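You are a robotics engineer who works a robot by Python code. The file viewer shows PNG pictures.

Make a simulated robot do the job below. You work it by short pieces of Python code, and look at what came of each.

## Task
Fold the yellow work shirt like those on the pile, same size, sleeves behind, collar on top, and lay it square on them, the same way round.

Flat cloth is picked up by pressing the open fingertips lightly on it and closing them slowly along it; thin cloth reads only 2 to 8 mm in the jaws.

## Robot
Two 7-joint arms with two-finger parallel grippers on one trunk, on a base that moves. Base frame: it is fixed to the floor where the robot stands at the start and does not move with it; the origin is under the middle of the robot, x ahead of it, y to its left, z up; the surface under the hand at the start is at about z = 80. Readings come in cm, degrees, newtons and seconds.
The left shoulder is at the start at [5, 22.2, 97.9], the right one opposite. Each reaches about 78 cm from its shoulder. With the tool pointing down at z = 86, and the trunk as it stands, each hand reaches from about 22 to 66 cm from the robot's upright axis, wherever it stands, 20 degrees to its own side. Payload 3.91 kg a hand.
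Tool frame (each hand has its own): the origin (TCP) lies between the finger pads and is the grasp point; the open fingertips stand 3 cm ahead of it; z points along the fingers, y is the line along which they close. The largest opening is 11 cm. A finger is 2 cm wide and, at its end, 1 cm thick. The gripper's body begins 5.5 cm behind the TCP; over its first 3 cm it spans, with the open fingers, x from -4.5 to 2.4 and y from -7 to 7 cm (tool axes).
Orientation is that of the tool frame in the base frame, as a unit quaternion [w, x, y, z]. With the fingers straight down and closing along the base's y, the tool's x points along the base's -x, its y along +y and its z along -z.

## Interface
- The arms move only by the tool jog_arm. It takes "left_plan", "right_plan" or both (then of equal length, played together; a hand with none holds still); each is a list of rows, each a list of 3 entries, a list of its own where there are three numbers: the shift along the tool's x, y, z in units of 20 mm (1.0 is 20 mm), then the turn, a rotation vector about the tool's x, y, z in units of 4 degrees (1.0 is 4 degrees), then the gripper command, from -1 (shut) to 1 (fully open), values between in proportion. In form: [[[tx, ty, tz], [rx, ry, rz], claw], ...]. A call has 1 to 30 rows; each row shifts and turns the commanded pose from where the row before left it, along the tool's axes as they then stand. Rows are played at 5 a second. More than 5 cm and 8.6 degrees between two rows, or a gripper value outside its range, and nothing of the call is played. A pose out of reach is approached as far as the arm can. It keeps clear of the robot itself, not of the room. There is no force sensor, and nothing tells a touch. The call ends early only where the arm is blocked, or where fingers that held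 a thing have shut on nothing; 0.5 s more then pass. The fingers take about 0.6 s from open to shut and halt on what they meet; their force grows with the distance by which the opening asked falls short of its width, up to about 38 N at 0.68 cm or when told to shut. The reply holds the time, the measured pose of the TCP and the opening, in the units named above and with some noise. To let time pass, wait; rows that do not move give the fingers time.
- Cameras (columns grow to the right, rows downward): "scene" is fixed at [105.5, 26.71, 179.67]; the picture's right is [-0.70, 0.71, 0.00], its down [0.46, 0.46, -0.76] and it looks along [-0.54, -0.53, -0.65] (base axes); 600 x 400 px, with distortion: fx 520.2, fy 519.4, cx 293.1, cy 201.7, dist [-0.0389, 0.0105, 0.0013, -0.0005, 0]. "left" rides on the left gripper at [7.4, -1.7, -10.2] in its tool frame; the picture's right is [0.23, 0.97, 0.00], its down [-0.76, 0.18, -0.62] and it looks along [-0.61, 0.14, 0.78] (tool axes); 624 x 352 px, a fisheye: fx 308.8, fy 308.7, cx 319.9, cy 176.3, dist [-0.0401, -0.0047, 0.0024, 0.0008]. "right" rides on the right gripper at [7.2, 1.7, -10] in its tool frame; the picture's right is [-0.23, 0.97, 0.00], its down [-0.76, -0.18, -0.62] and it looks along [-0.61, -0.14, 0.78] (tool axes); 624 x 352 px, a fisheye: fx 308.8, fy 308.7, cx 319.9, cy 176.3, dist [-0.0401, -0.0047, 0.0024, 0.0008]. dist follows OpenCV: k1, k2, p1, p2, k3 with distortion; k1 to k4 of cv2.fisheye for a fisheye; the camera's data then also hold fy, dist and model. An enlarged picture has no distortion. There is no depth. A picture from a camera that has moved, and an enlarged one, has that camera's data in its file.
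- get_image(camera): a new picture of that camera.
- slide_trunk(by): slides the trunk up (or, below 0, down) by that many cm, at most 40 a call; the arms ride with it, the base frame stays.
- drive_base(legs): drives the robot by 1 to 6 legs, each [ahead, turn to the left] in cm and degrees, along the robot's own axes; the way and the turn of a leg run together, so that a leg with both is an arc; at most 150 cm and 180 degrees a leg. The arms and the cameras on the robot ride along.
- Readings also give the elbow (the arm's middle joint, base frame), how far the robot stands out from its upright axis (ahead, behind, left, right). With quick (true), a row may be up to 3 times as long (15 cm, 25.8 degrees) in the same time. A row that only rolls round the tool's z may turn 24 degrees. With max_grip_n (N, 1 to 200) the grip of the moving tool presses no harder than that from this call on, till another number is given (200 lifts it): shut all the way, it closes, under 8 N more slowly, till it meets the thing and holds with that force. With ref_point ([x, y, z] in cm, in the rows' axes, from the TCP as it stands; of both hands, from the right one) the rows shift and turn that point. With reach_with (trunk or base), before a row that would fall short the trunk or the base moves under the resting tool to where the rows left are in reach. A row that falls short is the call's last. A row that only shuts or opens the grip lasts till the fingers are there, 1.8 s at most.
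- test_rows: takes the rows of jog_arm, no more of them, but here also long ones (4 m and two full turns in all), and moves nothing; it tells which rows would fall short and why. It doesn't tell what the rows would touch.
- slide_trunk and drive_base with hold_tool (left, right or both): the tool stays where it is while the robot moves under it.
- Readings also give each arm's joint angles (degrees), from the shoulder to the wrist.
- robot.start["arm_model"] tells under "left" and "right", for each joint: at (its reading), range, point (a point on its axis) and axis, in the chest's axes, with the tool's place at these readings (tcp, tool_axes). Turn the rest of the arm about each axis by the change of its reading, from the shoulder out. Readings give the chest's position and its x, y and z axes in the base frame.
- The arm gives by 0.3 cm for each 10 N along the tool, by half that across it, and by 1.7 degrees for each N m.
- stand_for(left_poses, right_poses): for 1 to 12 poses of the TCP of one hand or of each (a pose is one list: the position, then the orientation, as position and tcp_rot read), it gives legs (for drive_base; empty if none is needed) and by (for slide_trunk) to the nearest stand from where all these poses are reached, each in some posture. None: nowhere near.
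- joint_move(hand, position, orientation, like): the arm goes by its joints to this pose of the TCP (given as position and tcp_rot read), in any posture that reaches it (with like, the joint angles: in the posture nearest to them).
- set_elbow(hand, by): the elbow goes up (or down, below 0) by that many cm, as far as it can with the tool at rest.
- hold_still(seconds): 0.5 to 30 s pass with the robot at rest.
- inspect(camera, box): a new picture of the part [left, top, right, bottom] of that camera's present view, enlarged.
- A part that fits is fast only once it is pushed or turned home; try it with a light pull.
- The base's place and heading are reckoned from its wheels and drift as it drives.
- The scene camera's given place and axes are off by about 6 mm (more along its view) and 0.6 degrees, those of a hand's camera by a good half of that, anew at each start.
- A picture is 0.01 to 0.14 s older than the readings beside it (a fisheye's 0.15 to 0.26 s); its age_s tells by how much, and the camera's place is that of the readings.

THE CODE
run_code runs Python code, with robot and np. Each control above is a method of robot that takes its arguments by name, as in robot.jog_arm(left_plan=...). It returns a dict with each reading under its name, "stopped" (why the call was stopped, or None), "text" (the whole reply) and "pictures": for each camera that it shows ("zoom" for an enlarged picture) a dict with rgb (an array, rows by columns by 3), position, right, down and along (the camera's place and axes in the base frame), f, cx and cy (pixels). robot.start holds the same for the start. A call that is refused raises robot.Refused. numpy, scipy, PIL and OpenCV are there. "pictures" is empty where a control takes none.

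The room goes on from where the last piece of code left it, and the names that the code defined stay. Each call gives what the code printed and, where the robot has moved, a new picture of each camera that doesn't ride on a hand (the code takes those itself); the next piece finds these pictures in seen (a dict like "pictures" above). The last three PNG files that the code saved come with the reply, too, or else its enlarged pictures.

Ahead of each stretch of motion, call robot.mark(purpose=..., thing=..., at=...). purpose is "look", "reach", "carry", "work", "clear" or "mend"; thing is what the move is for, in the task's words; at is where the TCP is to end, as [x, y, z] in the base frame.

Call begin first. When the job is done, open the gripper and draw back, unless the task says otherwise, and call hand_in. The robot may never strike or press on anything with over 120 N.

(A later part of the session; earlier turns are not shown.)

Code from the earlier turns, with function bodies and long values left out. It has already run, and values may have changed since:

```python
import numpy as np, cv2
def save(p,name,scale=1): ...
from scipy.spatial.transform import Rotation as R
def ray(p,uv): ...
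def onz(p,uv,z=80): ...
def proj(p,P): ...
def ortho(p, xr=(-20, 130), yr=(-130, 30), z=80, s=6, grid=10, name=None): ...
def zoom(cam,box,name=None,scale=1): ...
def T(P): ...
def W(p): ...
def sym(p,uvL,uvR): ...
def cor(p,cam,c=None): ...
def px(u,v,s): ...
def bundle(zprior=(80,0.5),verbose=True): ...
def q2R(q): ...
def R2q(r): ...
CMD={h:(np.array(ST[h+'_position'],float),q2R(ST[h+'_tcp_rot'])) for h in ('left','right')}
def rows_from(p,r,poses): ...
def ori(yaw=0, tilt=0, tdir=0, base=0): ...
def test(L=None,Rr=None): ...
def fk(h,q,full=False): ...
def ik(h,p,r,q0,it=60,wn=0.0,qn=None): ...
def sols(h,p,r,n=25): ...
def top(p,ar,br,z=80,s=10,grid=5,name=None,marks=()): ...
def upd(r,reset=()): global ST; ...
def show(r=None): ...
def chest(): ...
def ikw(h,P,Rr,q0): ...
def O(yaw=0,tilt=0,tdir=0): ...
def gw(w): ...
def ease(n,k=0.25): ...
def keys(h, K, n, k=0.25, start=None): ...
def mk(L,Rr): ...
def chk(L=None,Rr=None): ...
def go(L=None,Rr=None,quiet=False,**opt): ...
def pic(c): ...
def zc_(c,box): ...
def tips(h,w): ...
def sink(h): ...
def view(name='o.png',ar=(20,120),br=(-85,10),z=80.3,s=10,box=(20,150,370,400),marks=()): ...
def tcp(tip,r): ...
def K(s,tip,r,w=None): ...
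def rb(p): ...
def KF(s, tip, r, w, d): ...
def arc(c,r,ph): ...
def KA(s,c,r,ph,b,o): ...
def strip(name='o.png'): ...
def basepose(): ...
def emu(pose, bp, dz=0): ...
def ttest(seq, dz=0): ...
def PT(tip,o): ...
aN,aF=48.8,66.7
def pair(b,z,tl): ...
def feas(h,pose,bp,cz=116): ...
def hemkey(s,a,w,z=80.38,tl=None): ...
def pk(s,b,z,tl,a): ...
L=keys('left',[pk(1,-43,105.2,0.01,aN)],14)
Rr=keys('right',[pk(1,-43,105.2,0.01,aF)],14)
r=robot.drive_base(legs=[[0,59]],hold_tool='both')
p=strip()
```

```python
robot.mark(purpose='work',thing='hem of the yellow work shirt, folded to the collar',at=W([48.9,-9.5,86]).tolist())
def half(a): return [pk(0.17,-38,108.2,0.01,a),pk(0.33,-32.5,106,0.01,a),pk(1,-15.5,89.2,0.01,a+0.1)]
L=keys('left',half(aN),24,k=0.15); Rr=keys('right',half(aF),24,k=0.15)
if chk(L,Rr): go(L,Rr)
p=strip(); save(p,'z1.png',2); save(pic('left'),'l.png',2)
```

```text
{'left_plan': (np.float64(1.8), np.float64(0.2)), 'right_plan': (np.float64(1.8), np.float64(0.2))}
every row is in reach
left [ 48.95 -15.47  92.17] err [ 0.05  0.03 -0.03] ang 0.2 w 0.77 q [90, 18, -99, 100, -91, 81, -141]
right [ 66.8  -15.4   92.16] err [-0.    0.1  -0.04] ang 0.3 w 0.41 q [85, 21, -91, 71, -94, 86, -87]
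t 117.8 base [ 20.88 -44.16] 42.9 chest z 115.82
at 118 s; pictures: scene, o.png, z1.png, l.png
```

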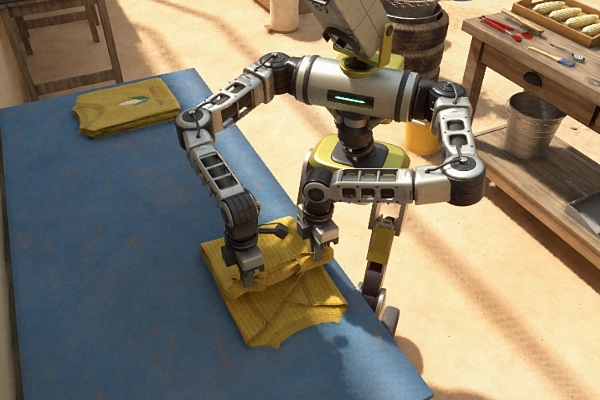

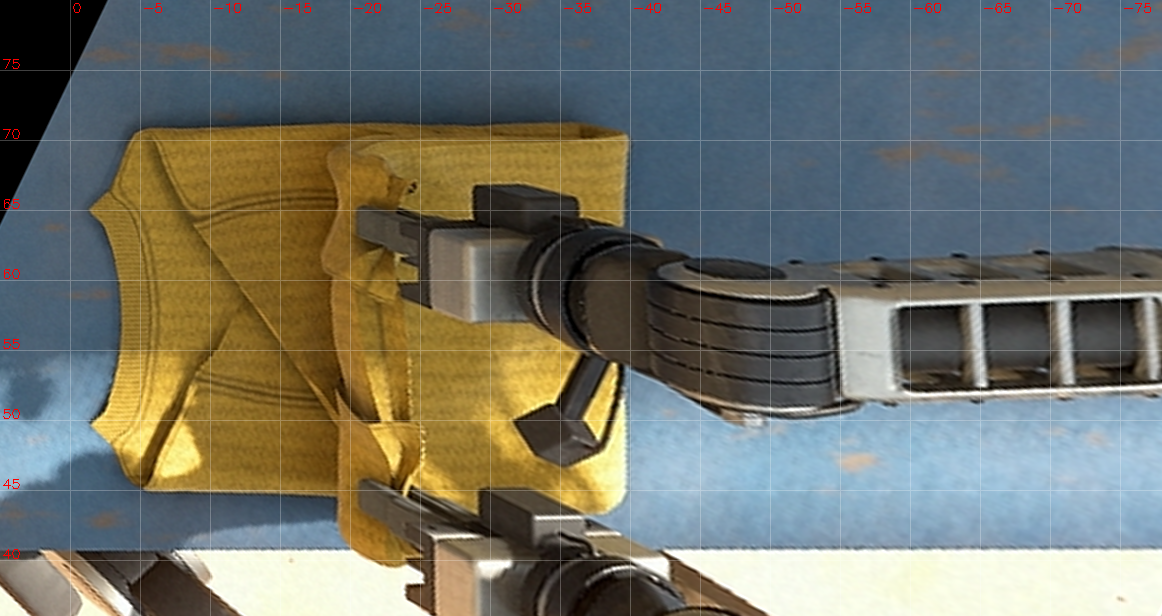

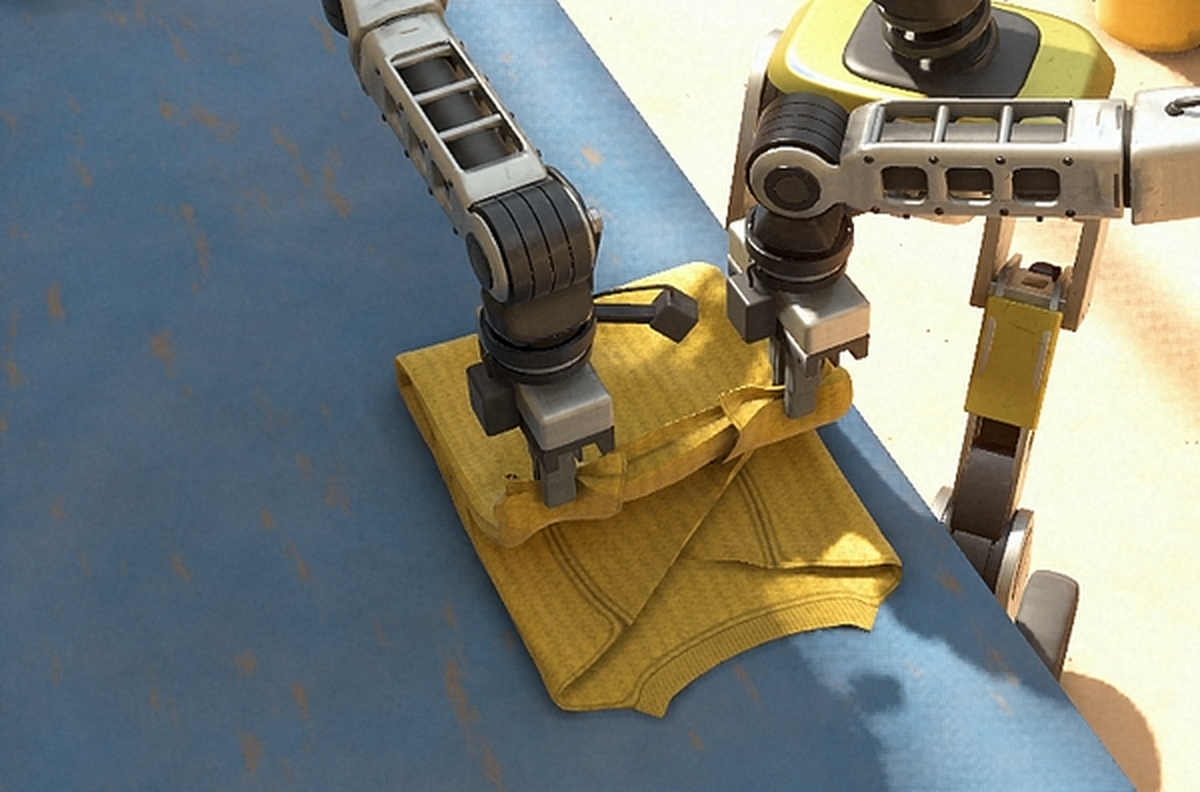

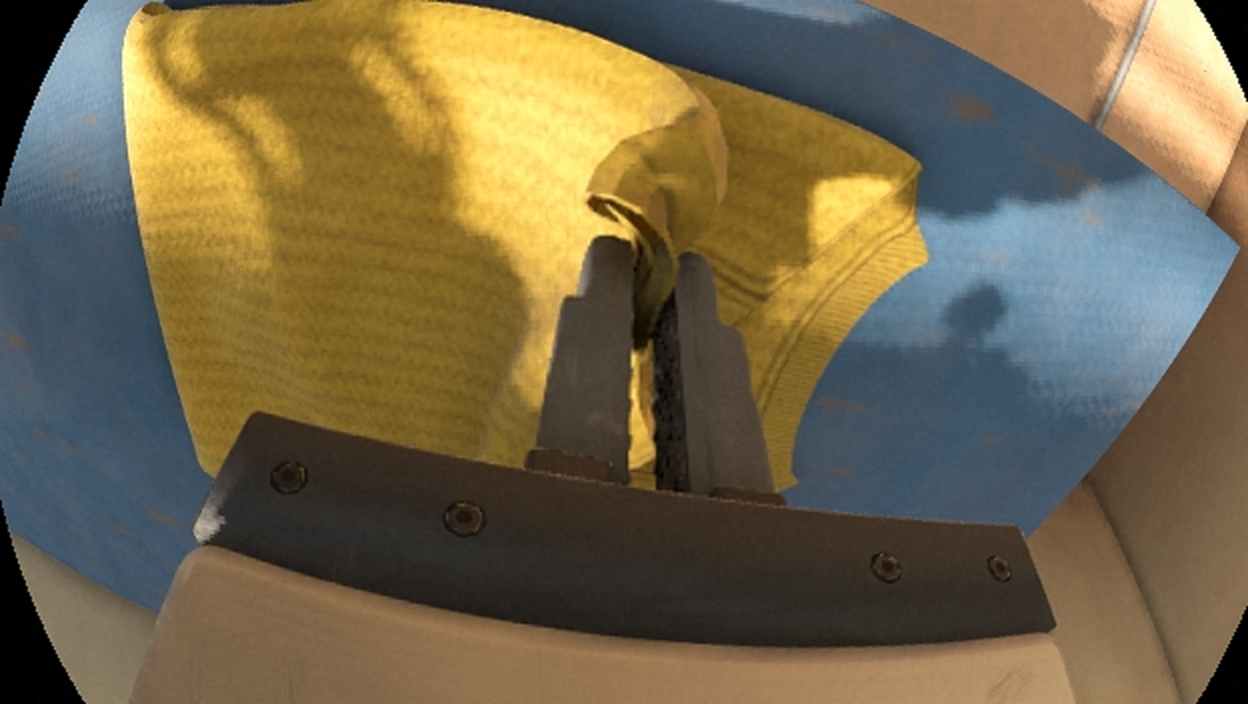

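```python
l4=pic('left'); r4=pic('right'); save(r4,'r.png',2)
for z in (81,82,83): print(z,T(onz(l4,[px(124,80,2),px(143,250,2),px(175,390,2)],z)).round(1).tolist(),T(onz(p,[px(400,355,2),px(470,335,2),px(660,270,2)],z)).round(1).tolist())
print('collar',T(onz(l4,[px(928,260,2),px(797,485,2)],80.3)))
zz=zc_('scene',[190,225,270,305]); save(zz,'z1.png',2)
```

```text
81 [[47.7, -39.5, 81.0], [56.8, -39.6, 81.0], [66.7, -40.1, 81.0]] [[70.0, -39.7, 81.0], [64.4, -39.5, 81.0], [47.8, -39.9, 81.0]]
82 [[47.4, -38.5, 82.0], [56.1, -38.6, 82.0], [65.5, -39.0, 82.0]] [[70.2, -38.7, 82.0], [64.6, -38.5, 82.0], [48.2, -38.9, 82.0]]
83 [[47.1, -37.4, 83.0], [55.3, -37.5, 83.0], [64.3, -37.9, 83.0]] [[70.4, -37.7, 83.0], [64.9, -37.5, 83.0], [48.6, -37.9, 83.0]]
collar [[50.08 -2.3  80.3 ]
 [65.32 -2.47 80.3 ]]
at 118 s; pictures: r.png, z1.png
```

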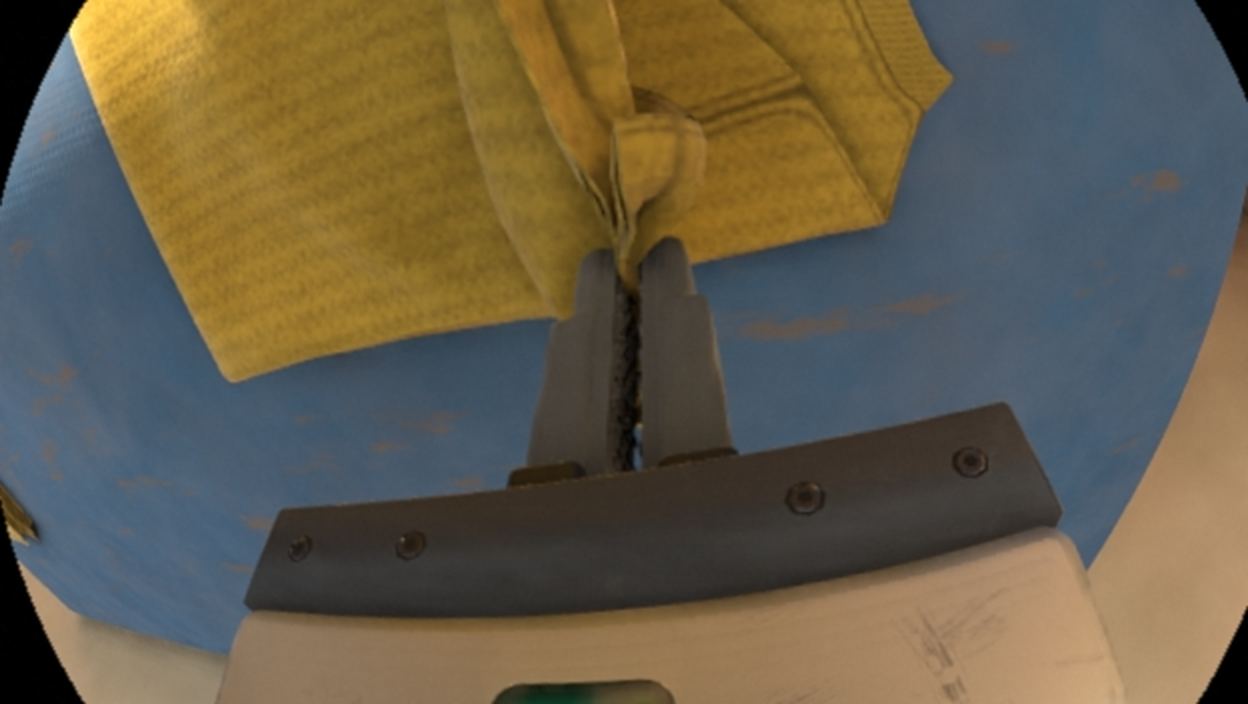

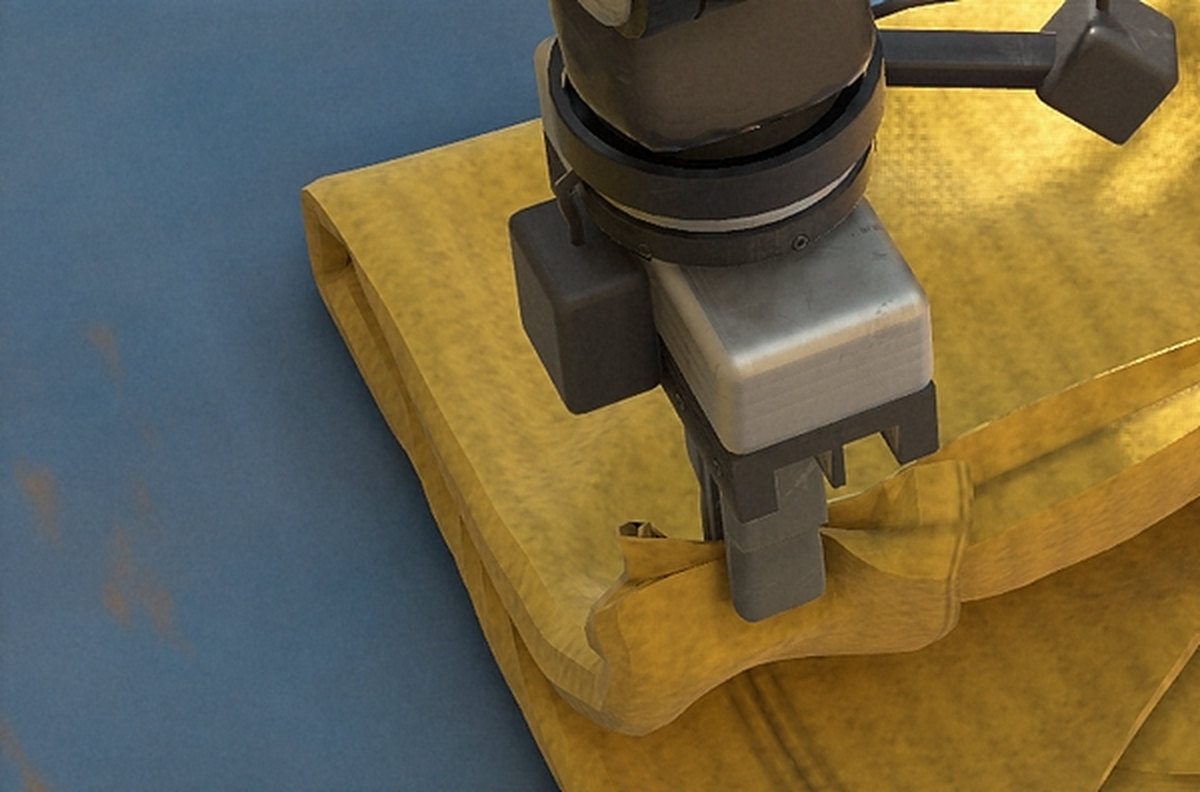

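```python
L=keys('left',[pk(1,-9.2,83.2,0.01,aN+0.1)],8); Rr=keys('right',[pk(1,-9.2,83.2,0.01,aF+0.1)],8)
if chk(L,Rr): go(L,Rr)
back=(0,-1,0)
robot.mark(purpose='clear',thing='hem of the yellow work shirt',at=W([48.9,-9.5,86.5]).tolist())
L=keys('left',[KF(1,(aN+0.1,-13.5,83.4),O(0,5,90),8,back)],5,k=0); Rr=keys('right',[KF(1,(aF+0.1,-13.5,83.4),O(0,5,90),8,back)],5,k=0)
if chk(L,Rr): go(L,Rr)
save(pic('left'),'l.png',2); save(pic('right'),'r.png',2); save(zc_('scene',[200,220,360,355]),'z1.png',2)
```

```text
{'left_plan': (np.float64(1.3), np.float64(0.0)), 'right_plan': (np.float64(1.3), np.float64(0.0))}
every row is in reach
left [48.84 -9.19 86.15] err [-0.06  0.01 -0.05] ang 0.2 w 0.77 q [84, 23, -103, 92, -96, 75, -152]
right [66.81 -9.17 86.15] err [ 0.01  0.03 -0.05] ang 0.4 w 0.41 q [79, 3, -92, 41, -95, 80, -99]
t 119.9 base [ 20.88 -44.16] 42.9 chest z 115.82
{'left_plan': (np.float64(0.2), np.float64(1.0)), 'right_plan': (np.float64(0.2), np.float64(1.0))}
every row is in reach
left [48.86 -9.78 86.75] err [-0.04 -0.01  0.01] ang 0.2 w 7.97 q [86, 21, -104, 94, -99, 77, -147]
right [66.79 -9.76 86.74] err [-0.01  0.02  0.  ] ang 0.3 w 8.03 q [79, 10, -91, 53, -96, 76, -94]
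t 121.4 base [ 20.88 -44.16] 42.9 chest z 115.81
at 122 s; pictures: scene, l.png, r.png, z1.png
```

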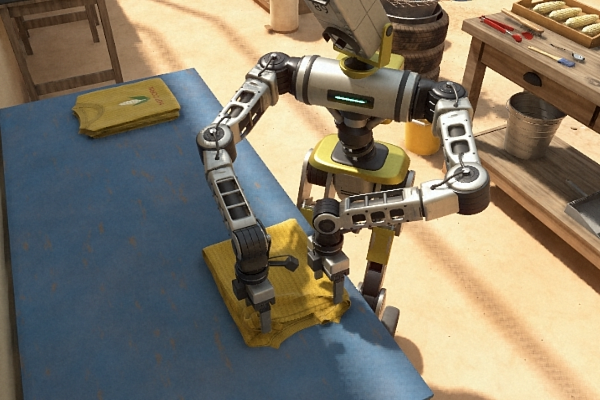

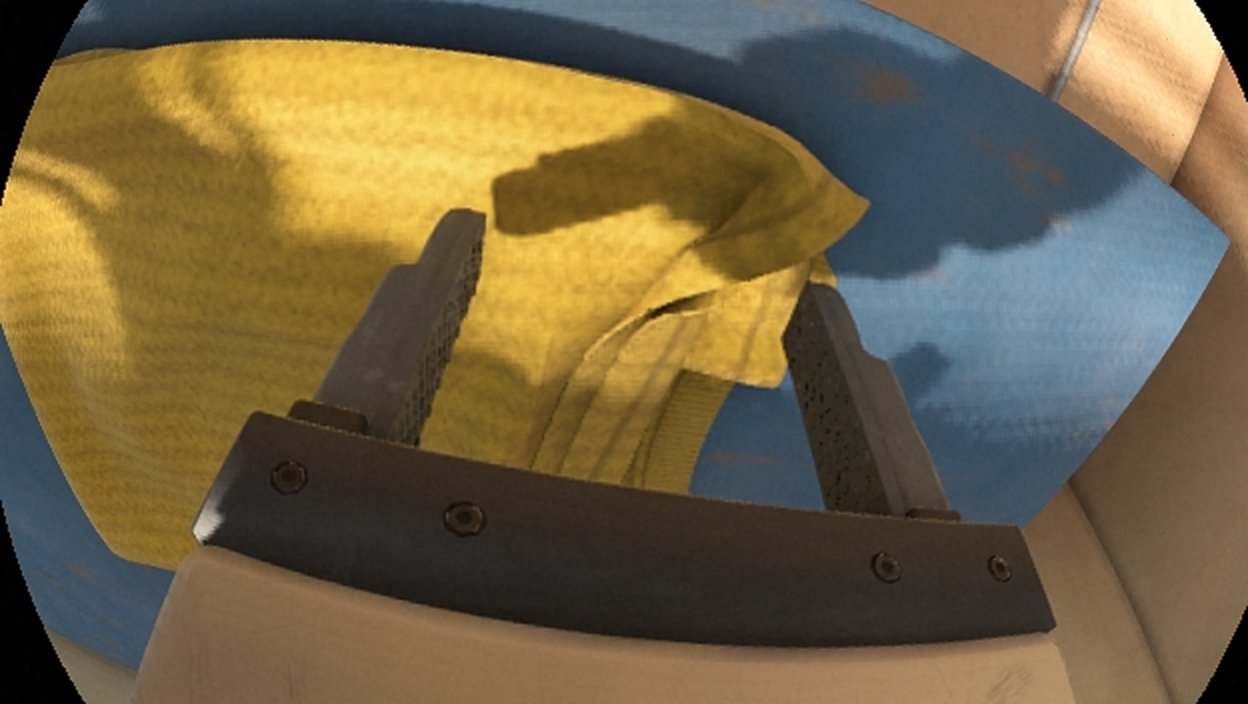

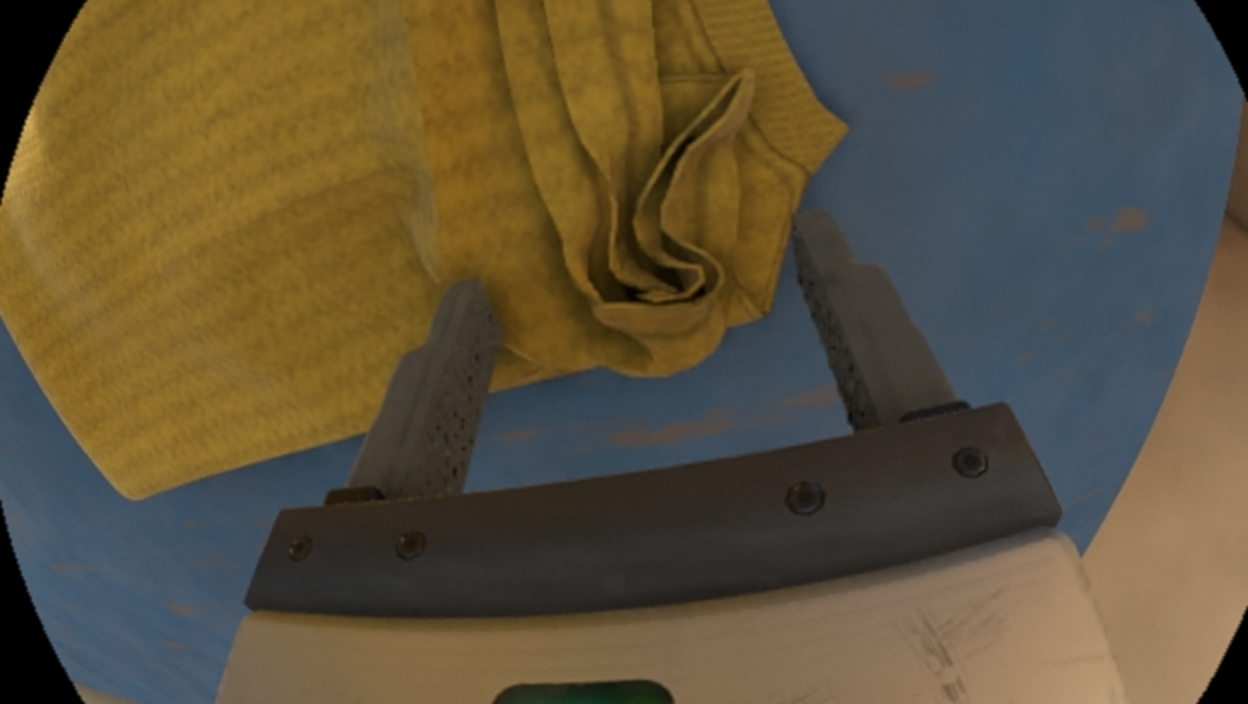

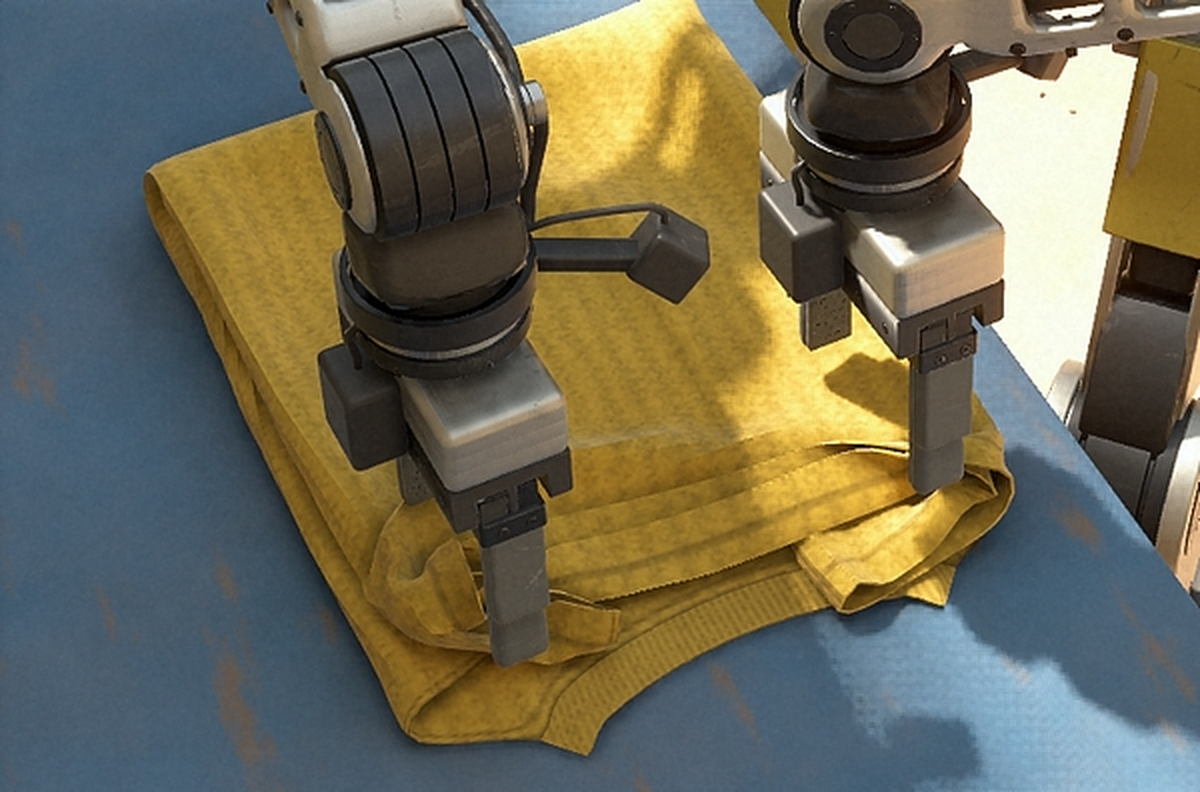

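```python
robot.mark(purpose='work',thing='curled hem corner of the yellow work shirt',at=W([67.5,1,86]).tolist())
Rr=keys('right',[KF(0.15,(67.3,-13,82.8),O(0,8,90),8,back),KF(0.6,(67.6,-7.5,82.6),O(0,16,90),8,back),KF(1,(67.6,-3.0,82.2),O(0,24,90),8,back)],14,k=0.1)
if chk(None,Rr): go(None,Rr)
save(pic('left'),'l.png',2); save(pic('right'),'r.png',2); save(zc_('scene',[200,220,360,355]),'z1.png',2)
```

```text
{'right_plan': (np.float64(1.0), np.float64(1.5))}
every row is in reach
left [48.86 -9.77 86.74] err [-0.04  0.01  0.  ] ang 0.2 w 7.97 q [86, 21, -104, 94, -99, 77, -147]
right [67.55 -0.49 86.51] err [-0.05  0.08 -0.06] ang 0.4 w 8.03 q [76, -3, -85, 29, -94, 58, -108]
t 124.8 base [ 20.88 -44.16] 42.9 chest z 115.81
at 125 s; pictures: scene, l.png, r.png, z1.png
```

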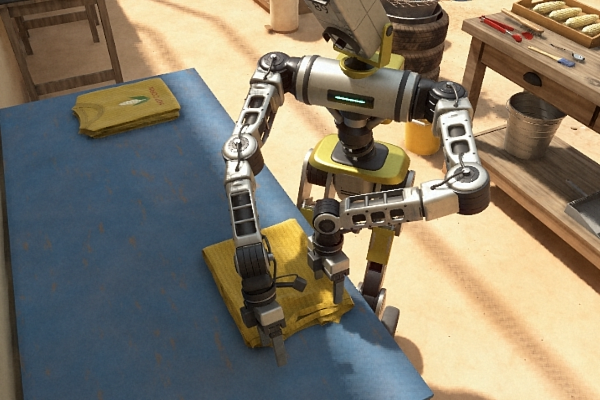

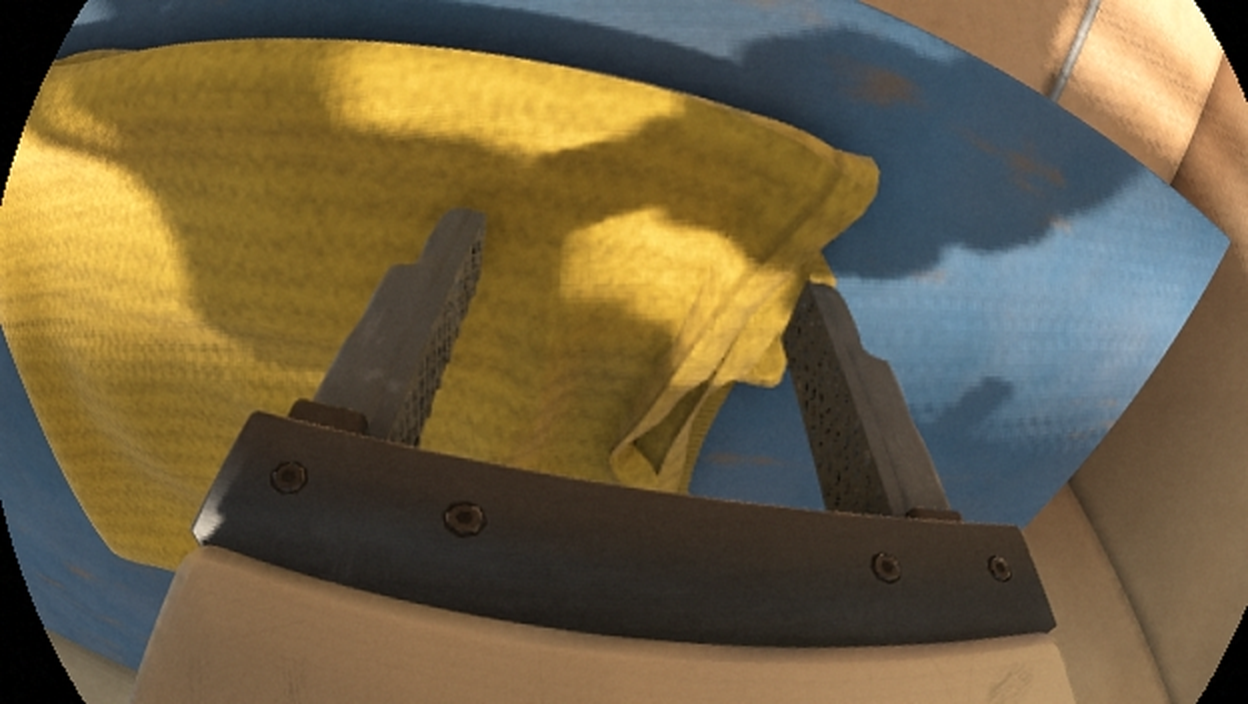

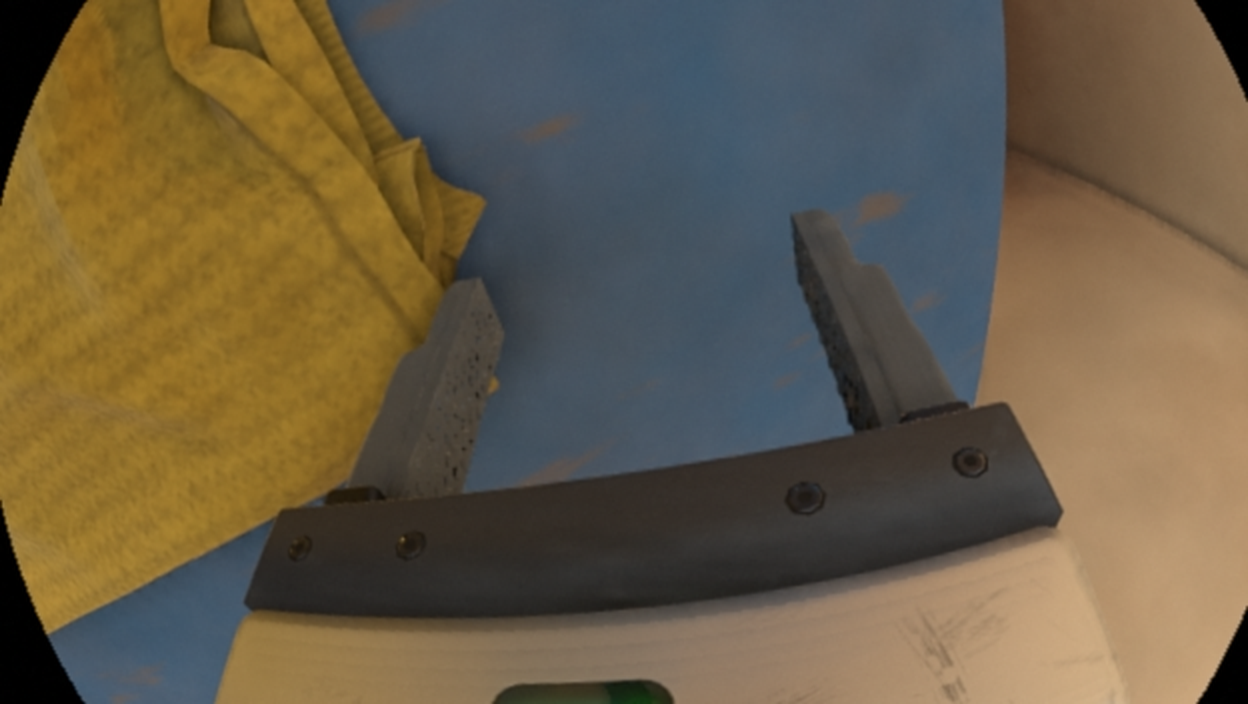

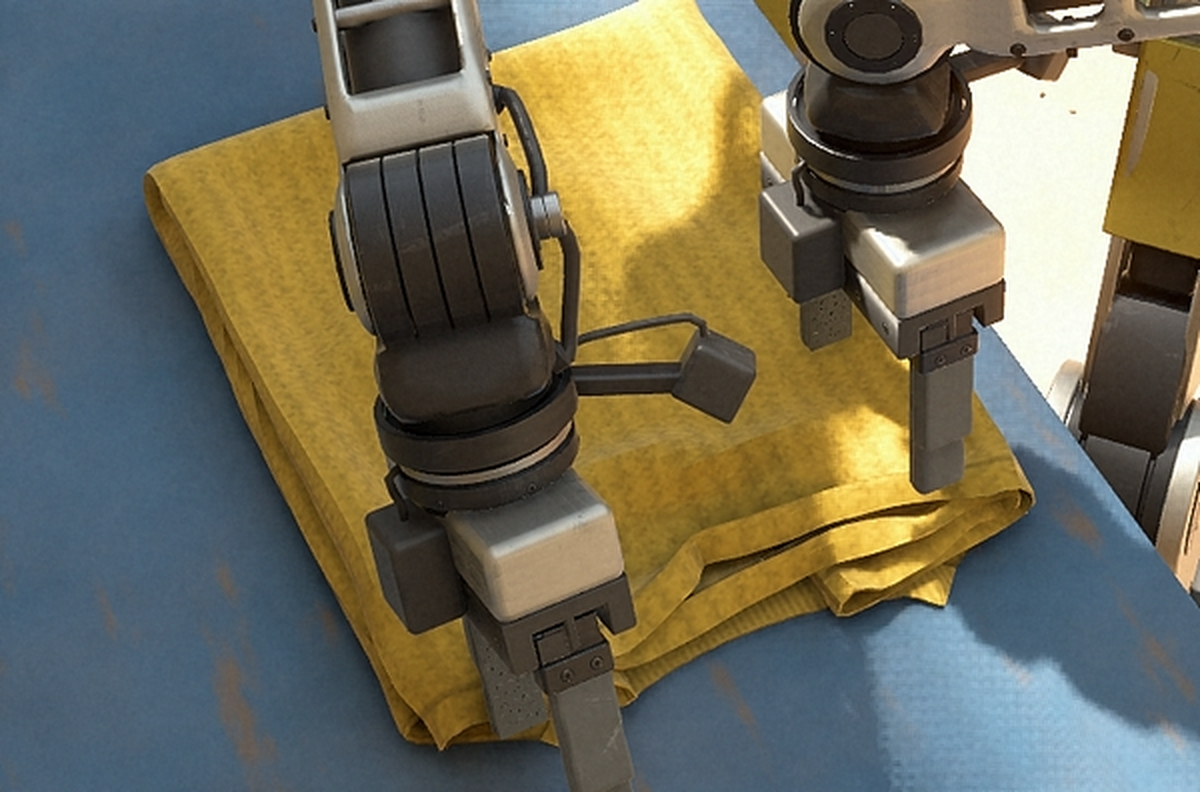

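```python
C0=np.array([57.8,-20.3])
def rotpose(th,C,dl,yaw,tdir,z):
    Rz=R.from_euler('z',th,degrees=True); d=Rz.apply([0,dl,0])
    o=O(yaw+th,8,tdir+th); return (W(tcp((C[0]+d[0],C[1]+d[1],z),o)),o)
def cen(th):
    da=0 if th<51 else -(21.6-21.6*np.cos(np.radians(th-51)))
    return C0+[da,-12.5*th/90]
def both(th,z): return rotpose(th,cen(th),8.6,90,-90,z),rotpose(th,cen(th),-13.0,-90,90,z)
l_,r_=both(0,84)
L=keys('left',[(0.2,(49,-9.8,89),None,9),(0.45,(49.5,-10,89.5),O(25,4,-90),11),(1,T(l_[0]),l_[1],11)],22,k=0.12)
Rr=keys('right',[(0.15,(67,-2,90),O(0,22,90),9),(0.55,(66,-22,90),O(-35,12,90),11),(1,T(r_[0]),r_[1],11)],22,k=0.12)
ex=[both(t,81) for t in (0,15,30,45,60,75,90)]
print(robot.test_rows(**mk(L+[e[0]+(1,) for e in ex],Rr+[e[1]+(1,) for e in ex]))['text']); chk(L,Rr)
```

```text
every row is in reach
{'left_plan': (np.float64(1.2), np.float64(5.9)), 'right_plan': (np.float64(3.1), np.float64(6.1))}
every row is in reach
at 125 s; pictures: scene
```

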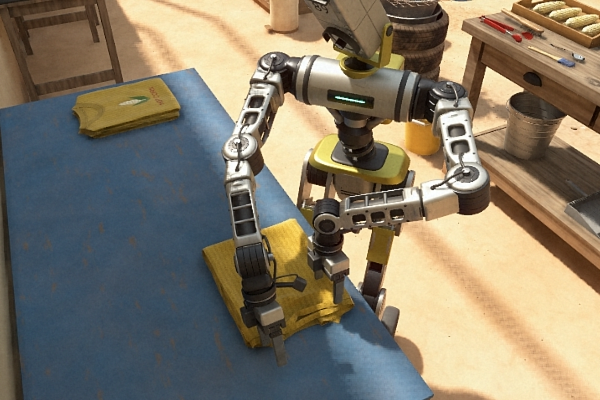

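```python
robot.mark(purpose='reach',thing='folded yellow work shirt',at=both(0,81)[0][0].tolist())
l_,r_=both(0,81.2)
L2=L+keys('left',[(1,T(l_[0]),l_[1],11)],5,start=L[-1][:2]); R2=Rr+keys('right',[(1,T(r_[0]),r_[1],11)],5,start=Rr[-1][:2])
L2=L2[:22]+[(p_,o_,1.) for p_,o_,g in L2[22:]]; R2=R2[:22]+[(p_,o_,1.) for p_,o_,g in R2[22:]]
go(L2,R2)
save(pic('left'),'l.png',2); save(pic('right'),'r.png',2); save(zc_('scene',[190,200,370,360]),'z1.png',2)
```

```text
left [ 57.8  -11.3   84.18] err [-0.   -0.02  0.01] ang 0.2 w 10.98 q [79, 6, -99, 61, -87, 75, -78]
right [ 57.81 -33.74  84.15] err [ 0.01 -0.03 -0.02] ang 0.1 w 11.0 q [69, 56, -95, 125, -116, 72, 26]
t 130.6 base [ 20.88 -44.16] 42.9 chest z 115.82
at 131 s; pictures: scene, l.png, r.png, z1.png
```

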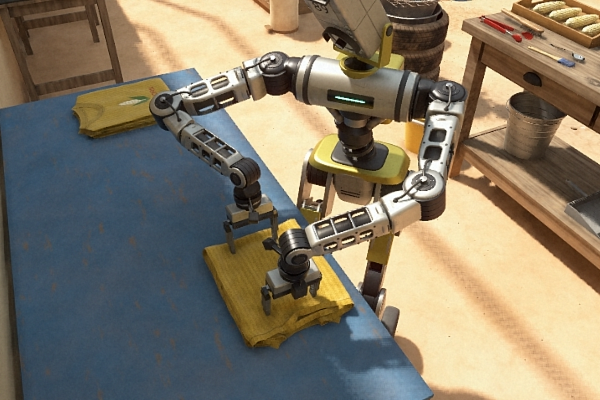

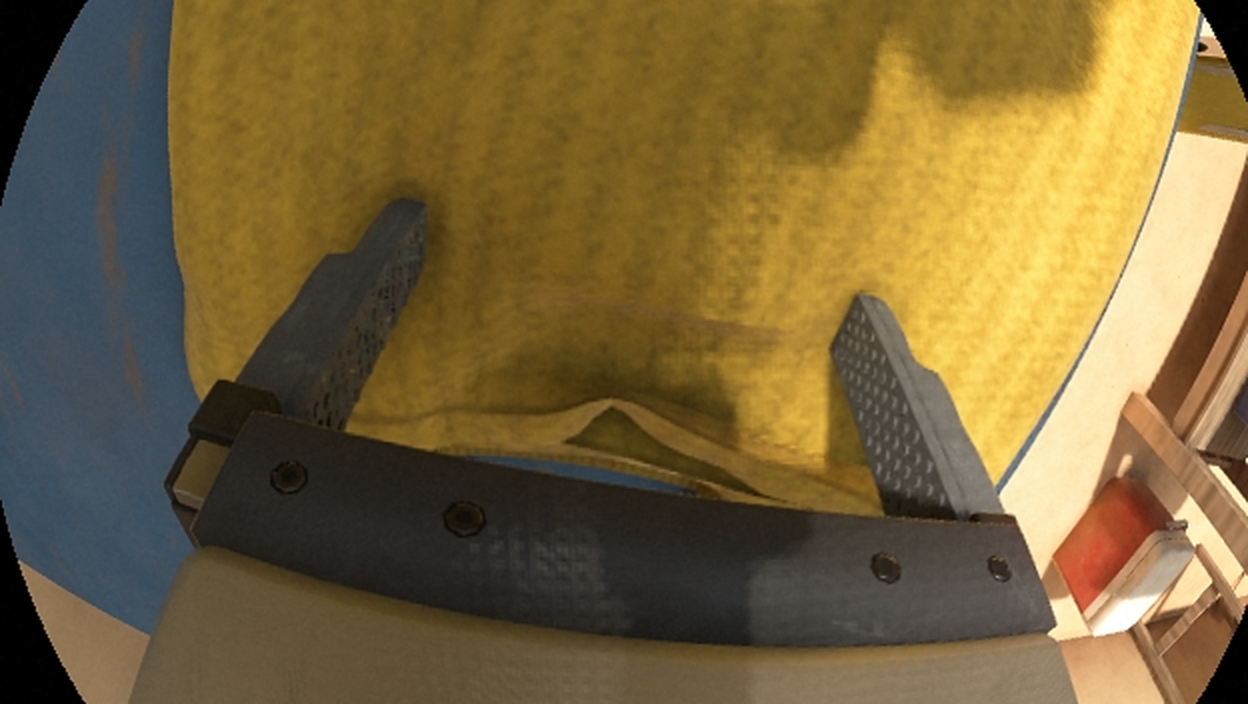

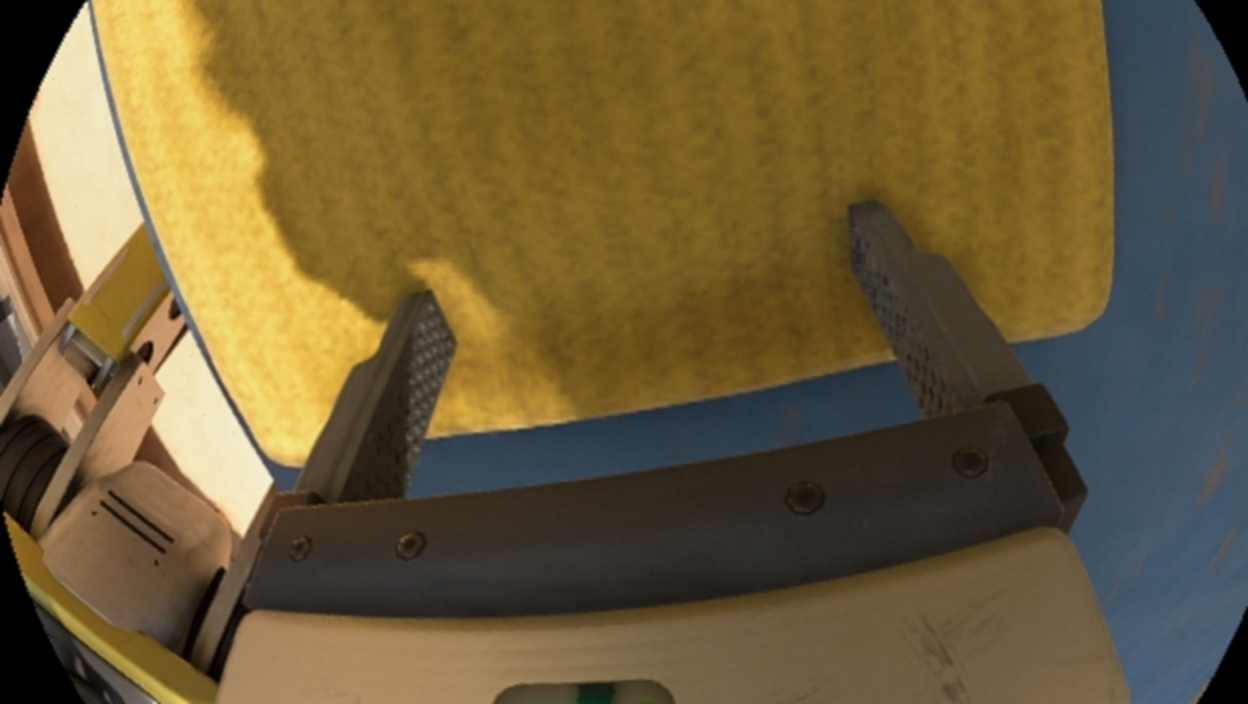

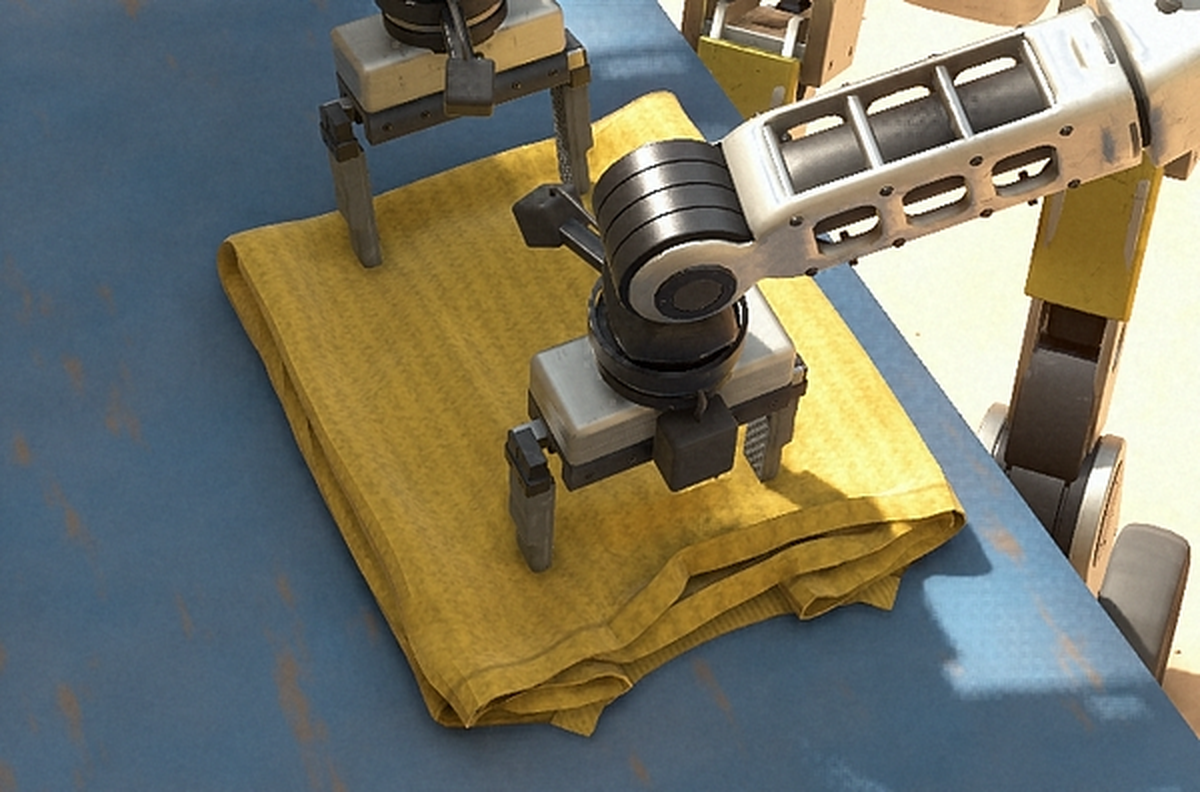

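```python
robot.mark(purpose='work',thing='folded yellow work shirt, turned toward the table edge',at=both(90,81)[0][0].tolist())
zt={'left':81.2,'right':81.2}
for i in range(4):
    act=[h for h in zt if sink(h)<0.1]
    if not act: break
    for h in act: zt[h]-=0.3 if i==0 else 0.15
    pl={h:[(CMD[h][0]-[0,0,0.3 if i==0 else 0.15],CMD[h][1],1.)] for h in act}
    go(pl.get('left'),pl.get('right'))
print(zt)
def spin(t0,t1,n,k=0.2):
    u=t0+(t1-t0)*ease(n,k)
    return [both(t,zt['left'])[0]+(1.,) for t in u],[both(t,zt['right'])[1]+(1.,) for t in u]
L,Rr=spin(0,20,9)
if chk(L,Rr): go(L,Rr)
save(zc_('scene',[190,200,370,360]),'z1.png',2); p=strip()
```

```text
left [ 57.81 -11.31  84.02] err [ 0.01 -0.03  0.15] ang 0.1 w 10.98 q [79, 6, -99, 61, -87, 74, -78]
right [ 57.81 -33.79  84.  ] err [ 0.01 -0.07  0.13] ang 0.3 w 11.0 q [69, 56, -95, 125, -117, 72, 26]
t 131.2 base [ 20.88 -44.16] 42.9 chest z 115.82
{'left': 80.9, 'right': 80.9}
{'left_plan': (np.float64(0.6), np.float64(2.6)), 'right_plan': (np.float64(0.7), np.float64(2.6))}
every row is in reach
left [ 54.8  -14.54  84.02] err [0.09 0.06 0.15] ang 0.3 w 10.98 q [80, 12, -101, 78, -92, 70, -46]
right [ 62.34 -35.65  83.98] err [-0.05  0.04  0.11] ang 0.2 w 11.0 q [71, 62, -95, 119, -108, 68, -7]
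t 133.4 base [ 20.88 -44.16] 42.9 chest z 115.81
at 133 s; pictures: scene, z1.png, o.png
```

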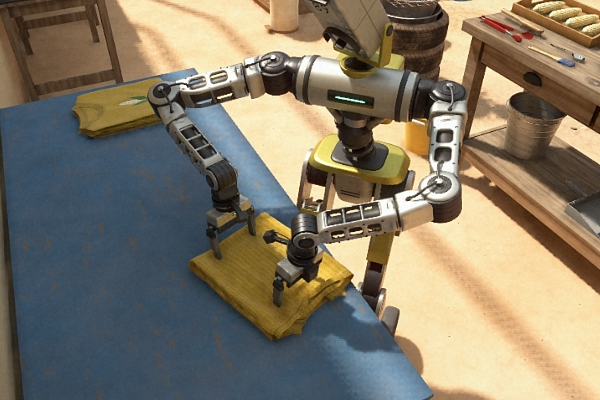

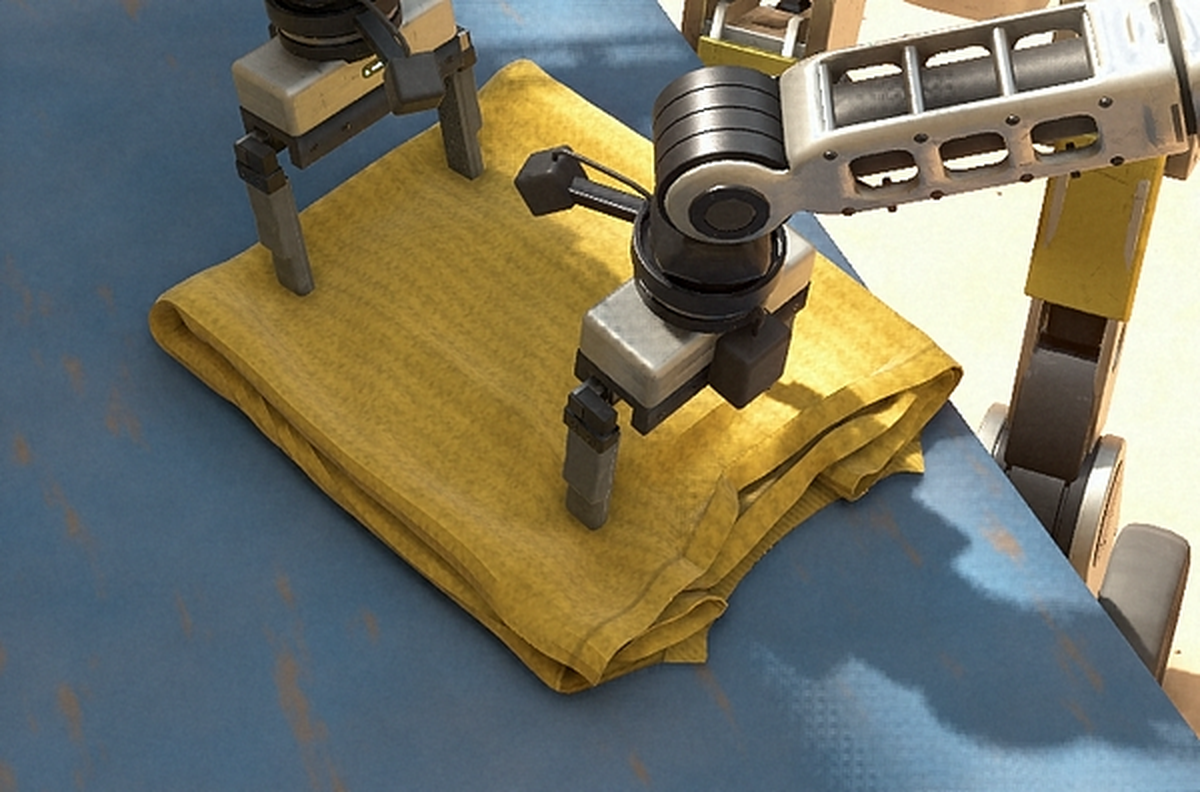

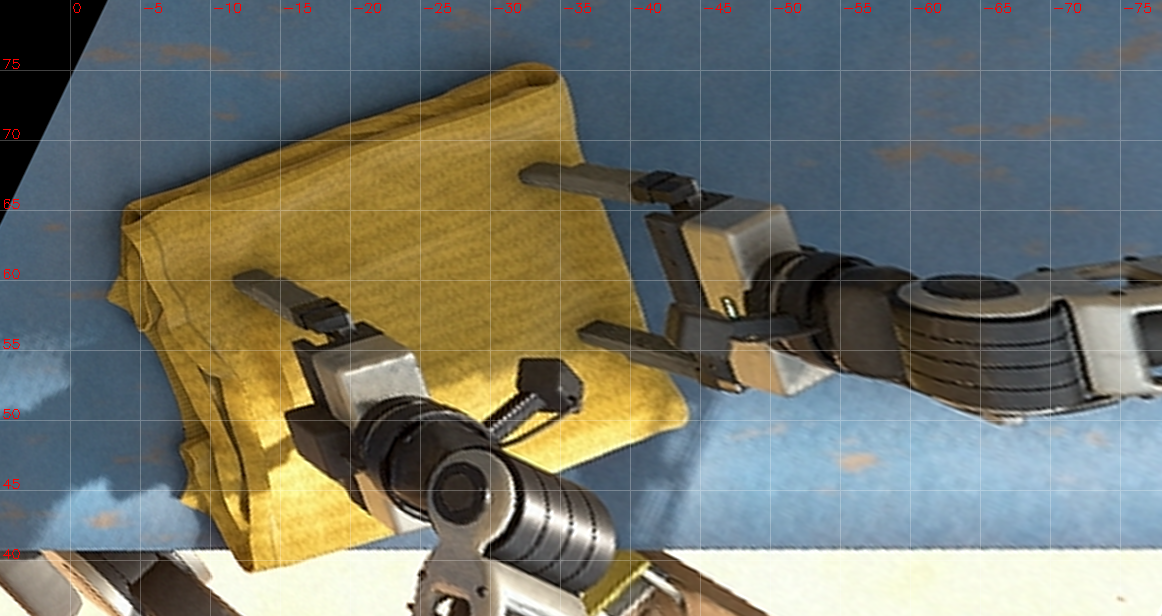

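```python
L,Rr=spin(20,90,26,k=0.12)
if chk(L,Rr): go(L,Rr)
save(zc_('scene',[190,180,370,340]),'z1.png',2); save(pic('left'),'l.png',2)
p=zc_('scene',[170,160,370,340]); top(p,(28,78),(-58,-8),z=81,s=16,name='o.png')
```

```text
{'left_plan': (np.float64(1.1), np.float64(2.9)), 'right_plan': (np.float64(0.6), np.float64(2.9))}
every row is in reach
left [ 44.05 -32.76  84.  ] err [0.08 0.04 0.13] ang 0.4 w 10.96 q [73, 2, -104, 114, -120, 82, 74]
right [ 66.56 -32.84  83.99] err [ 0.15 -0.04  0.12] ang 0.2 w 11.0 q [76, 52, -97, 101, -94, 74, -89]
t 139.0 base [ 20.88 -44.16] 42.9 chest z 115.76
at 139 s; pictures: scene, z1.png, l.png, o.png
```

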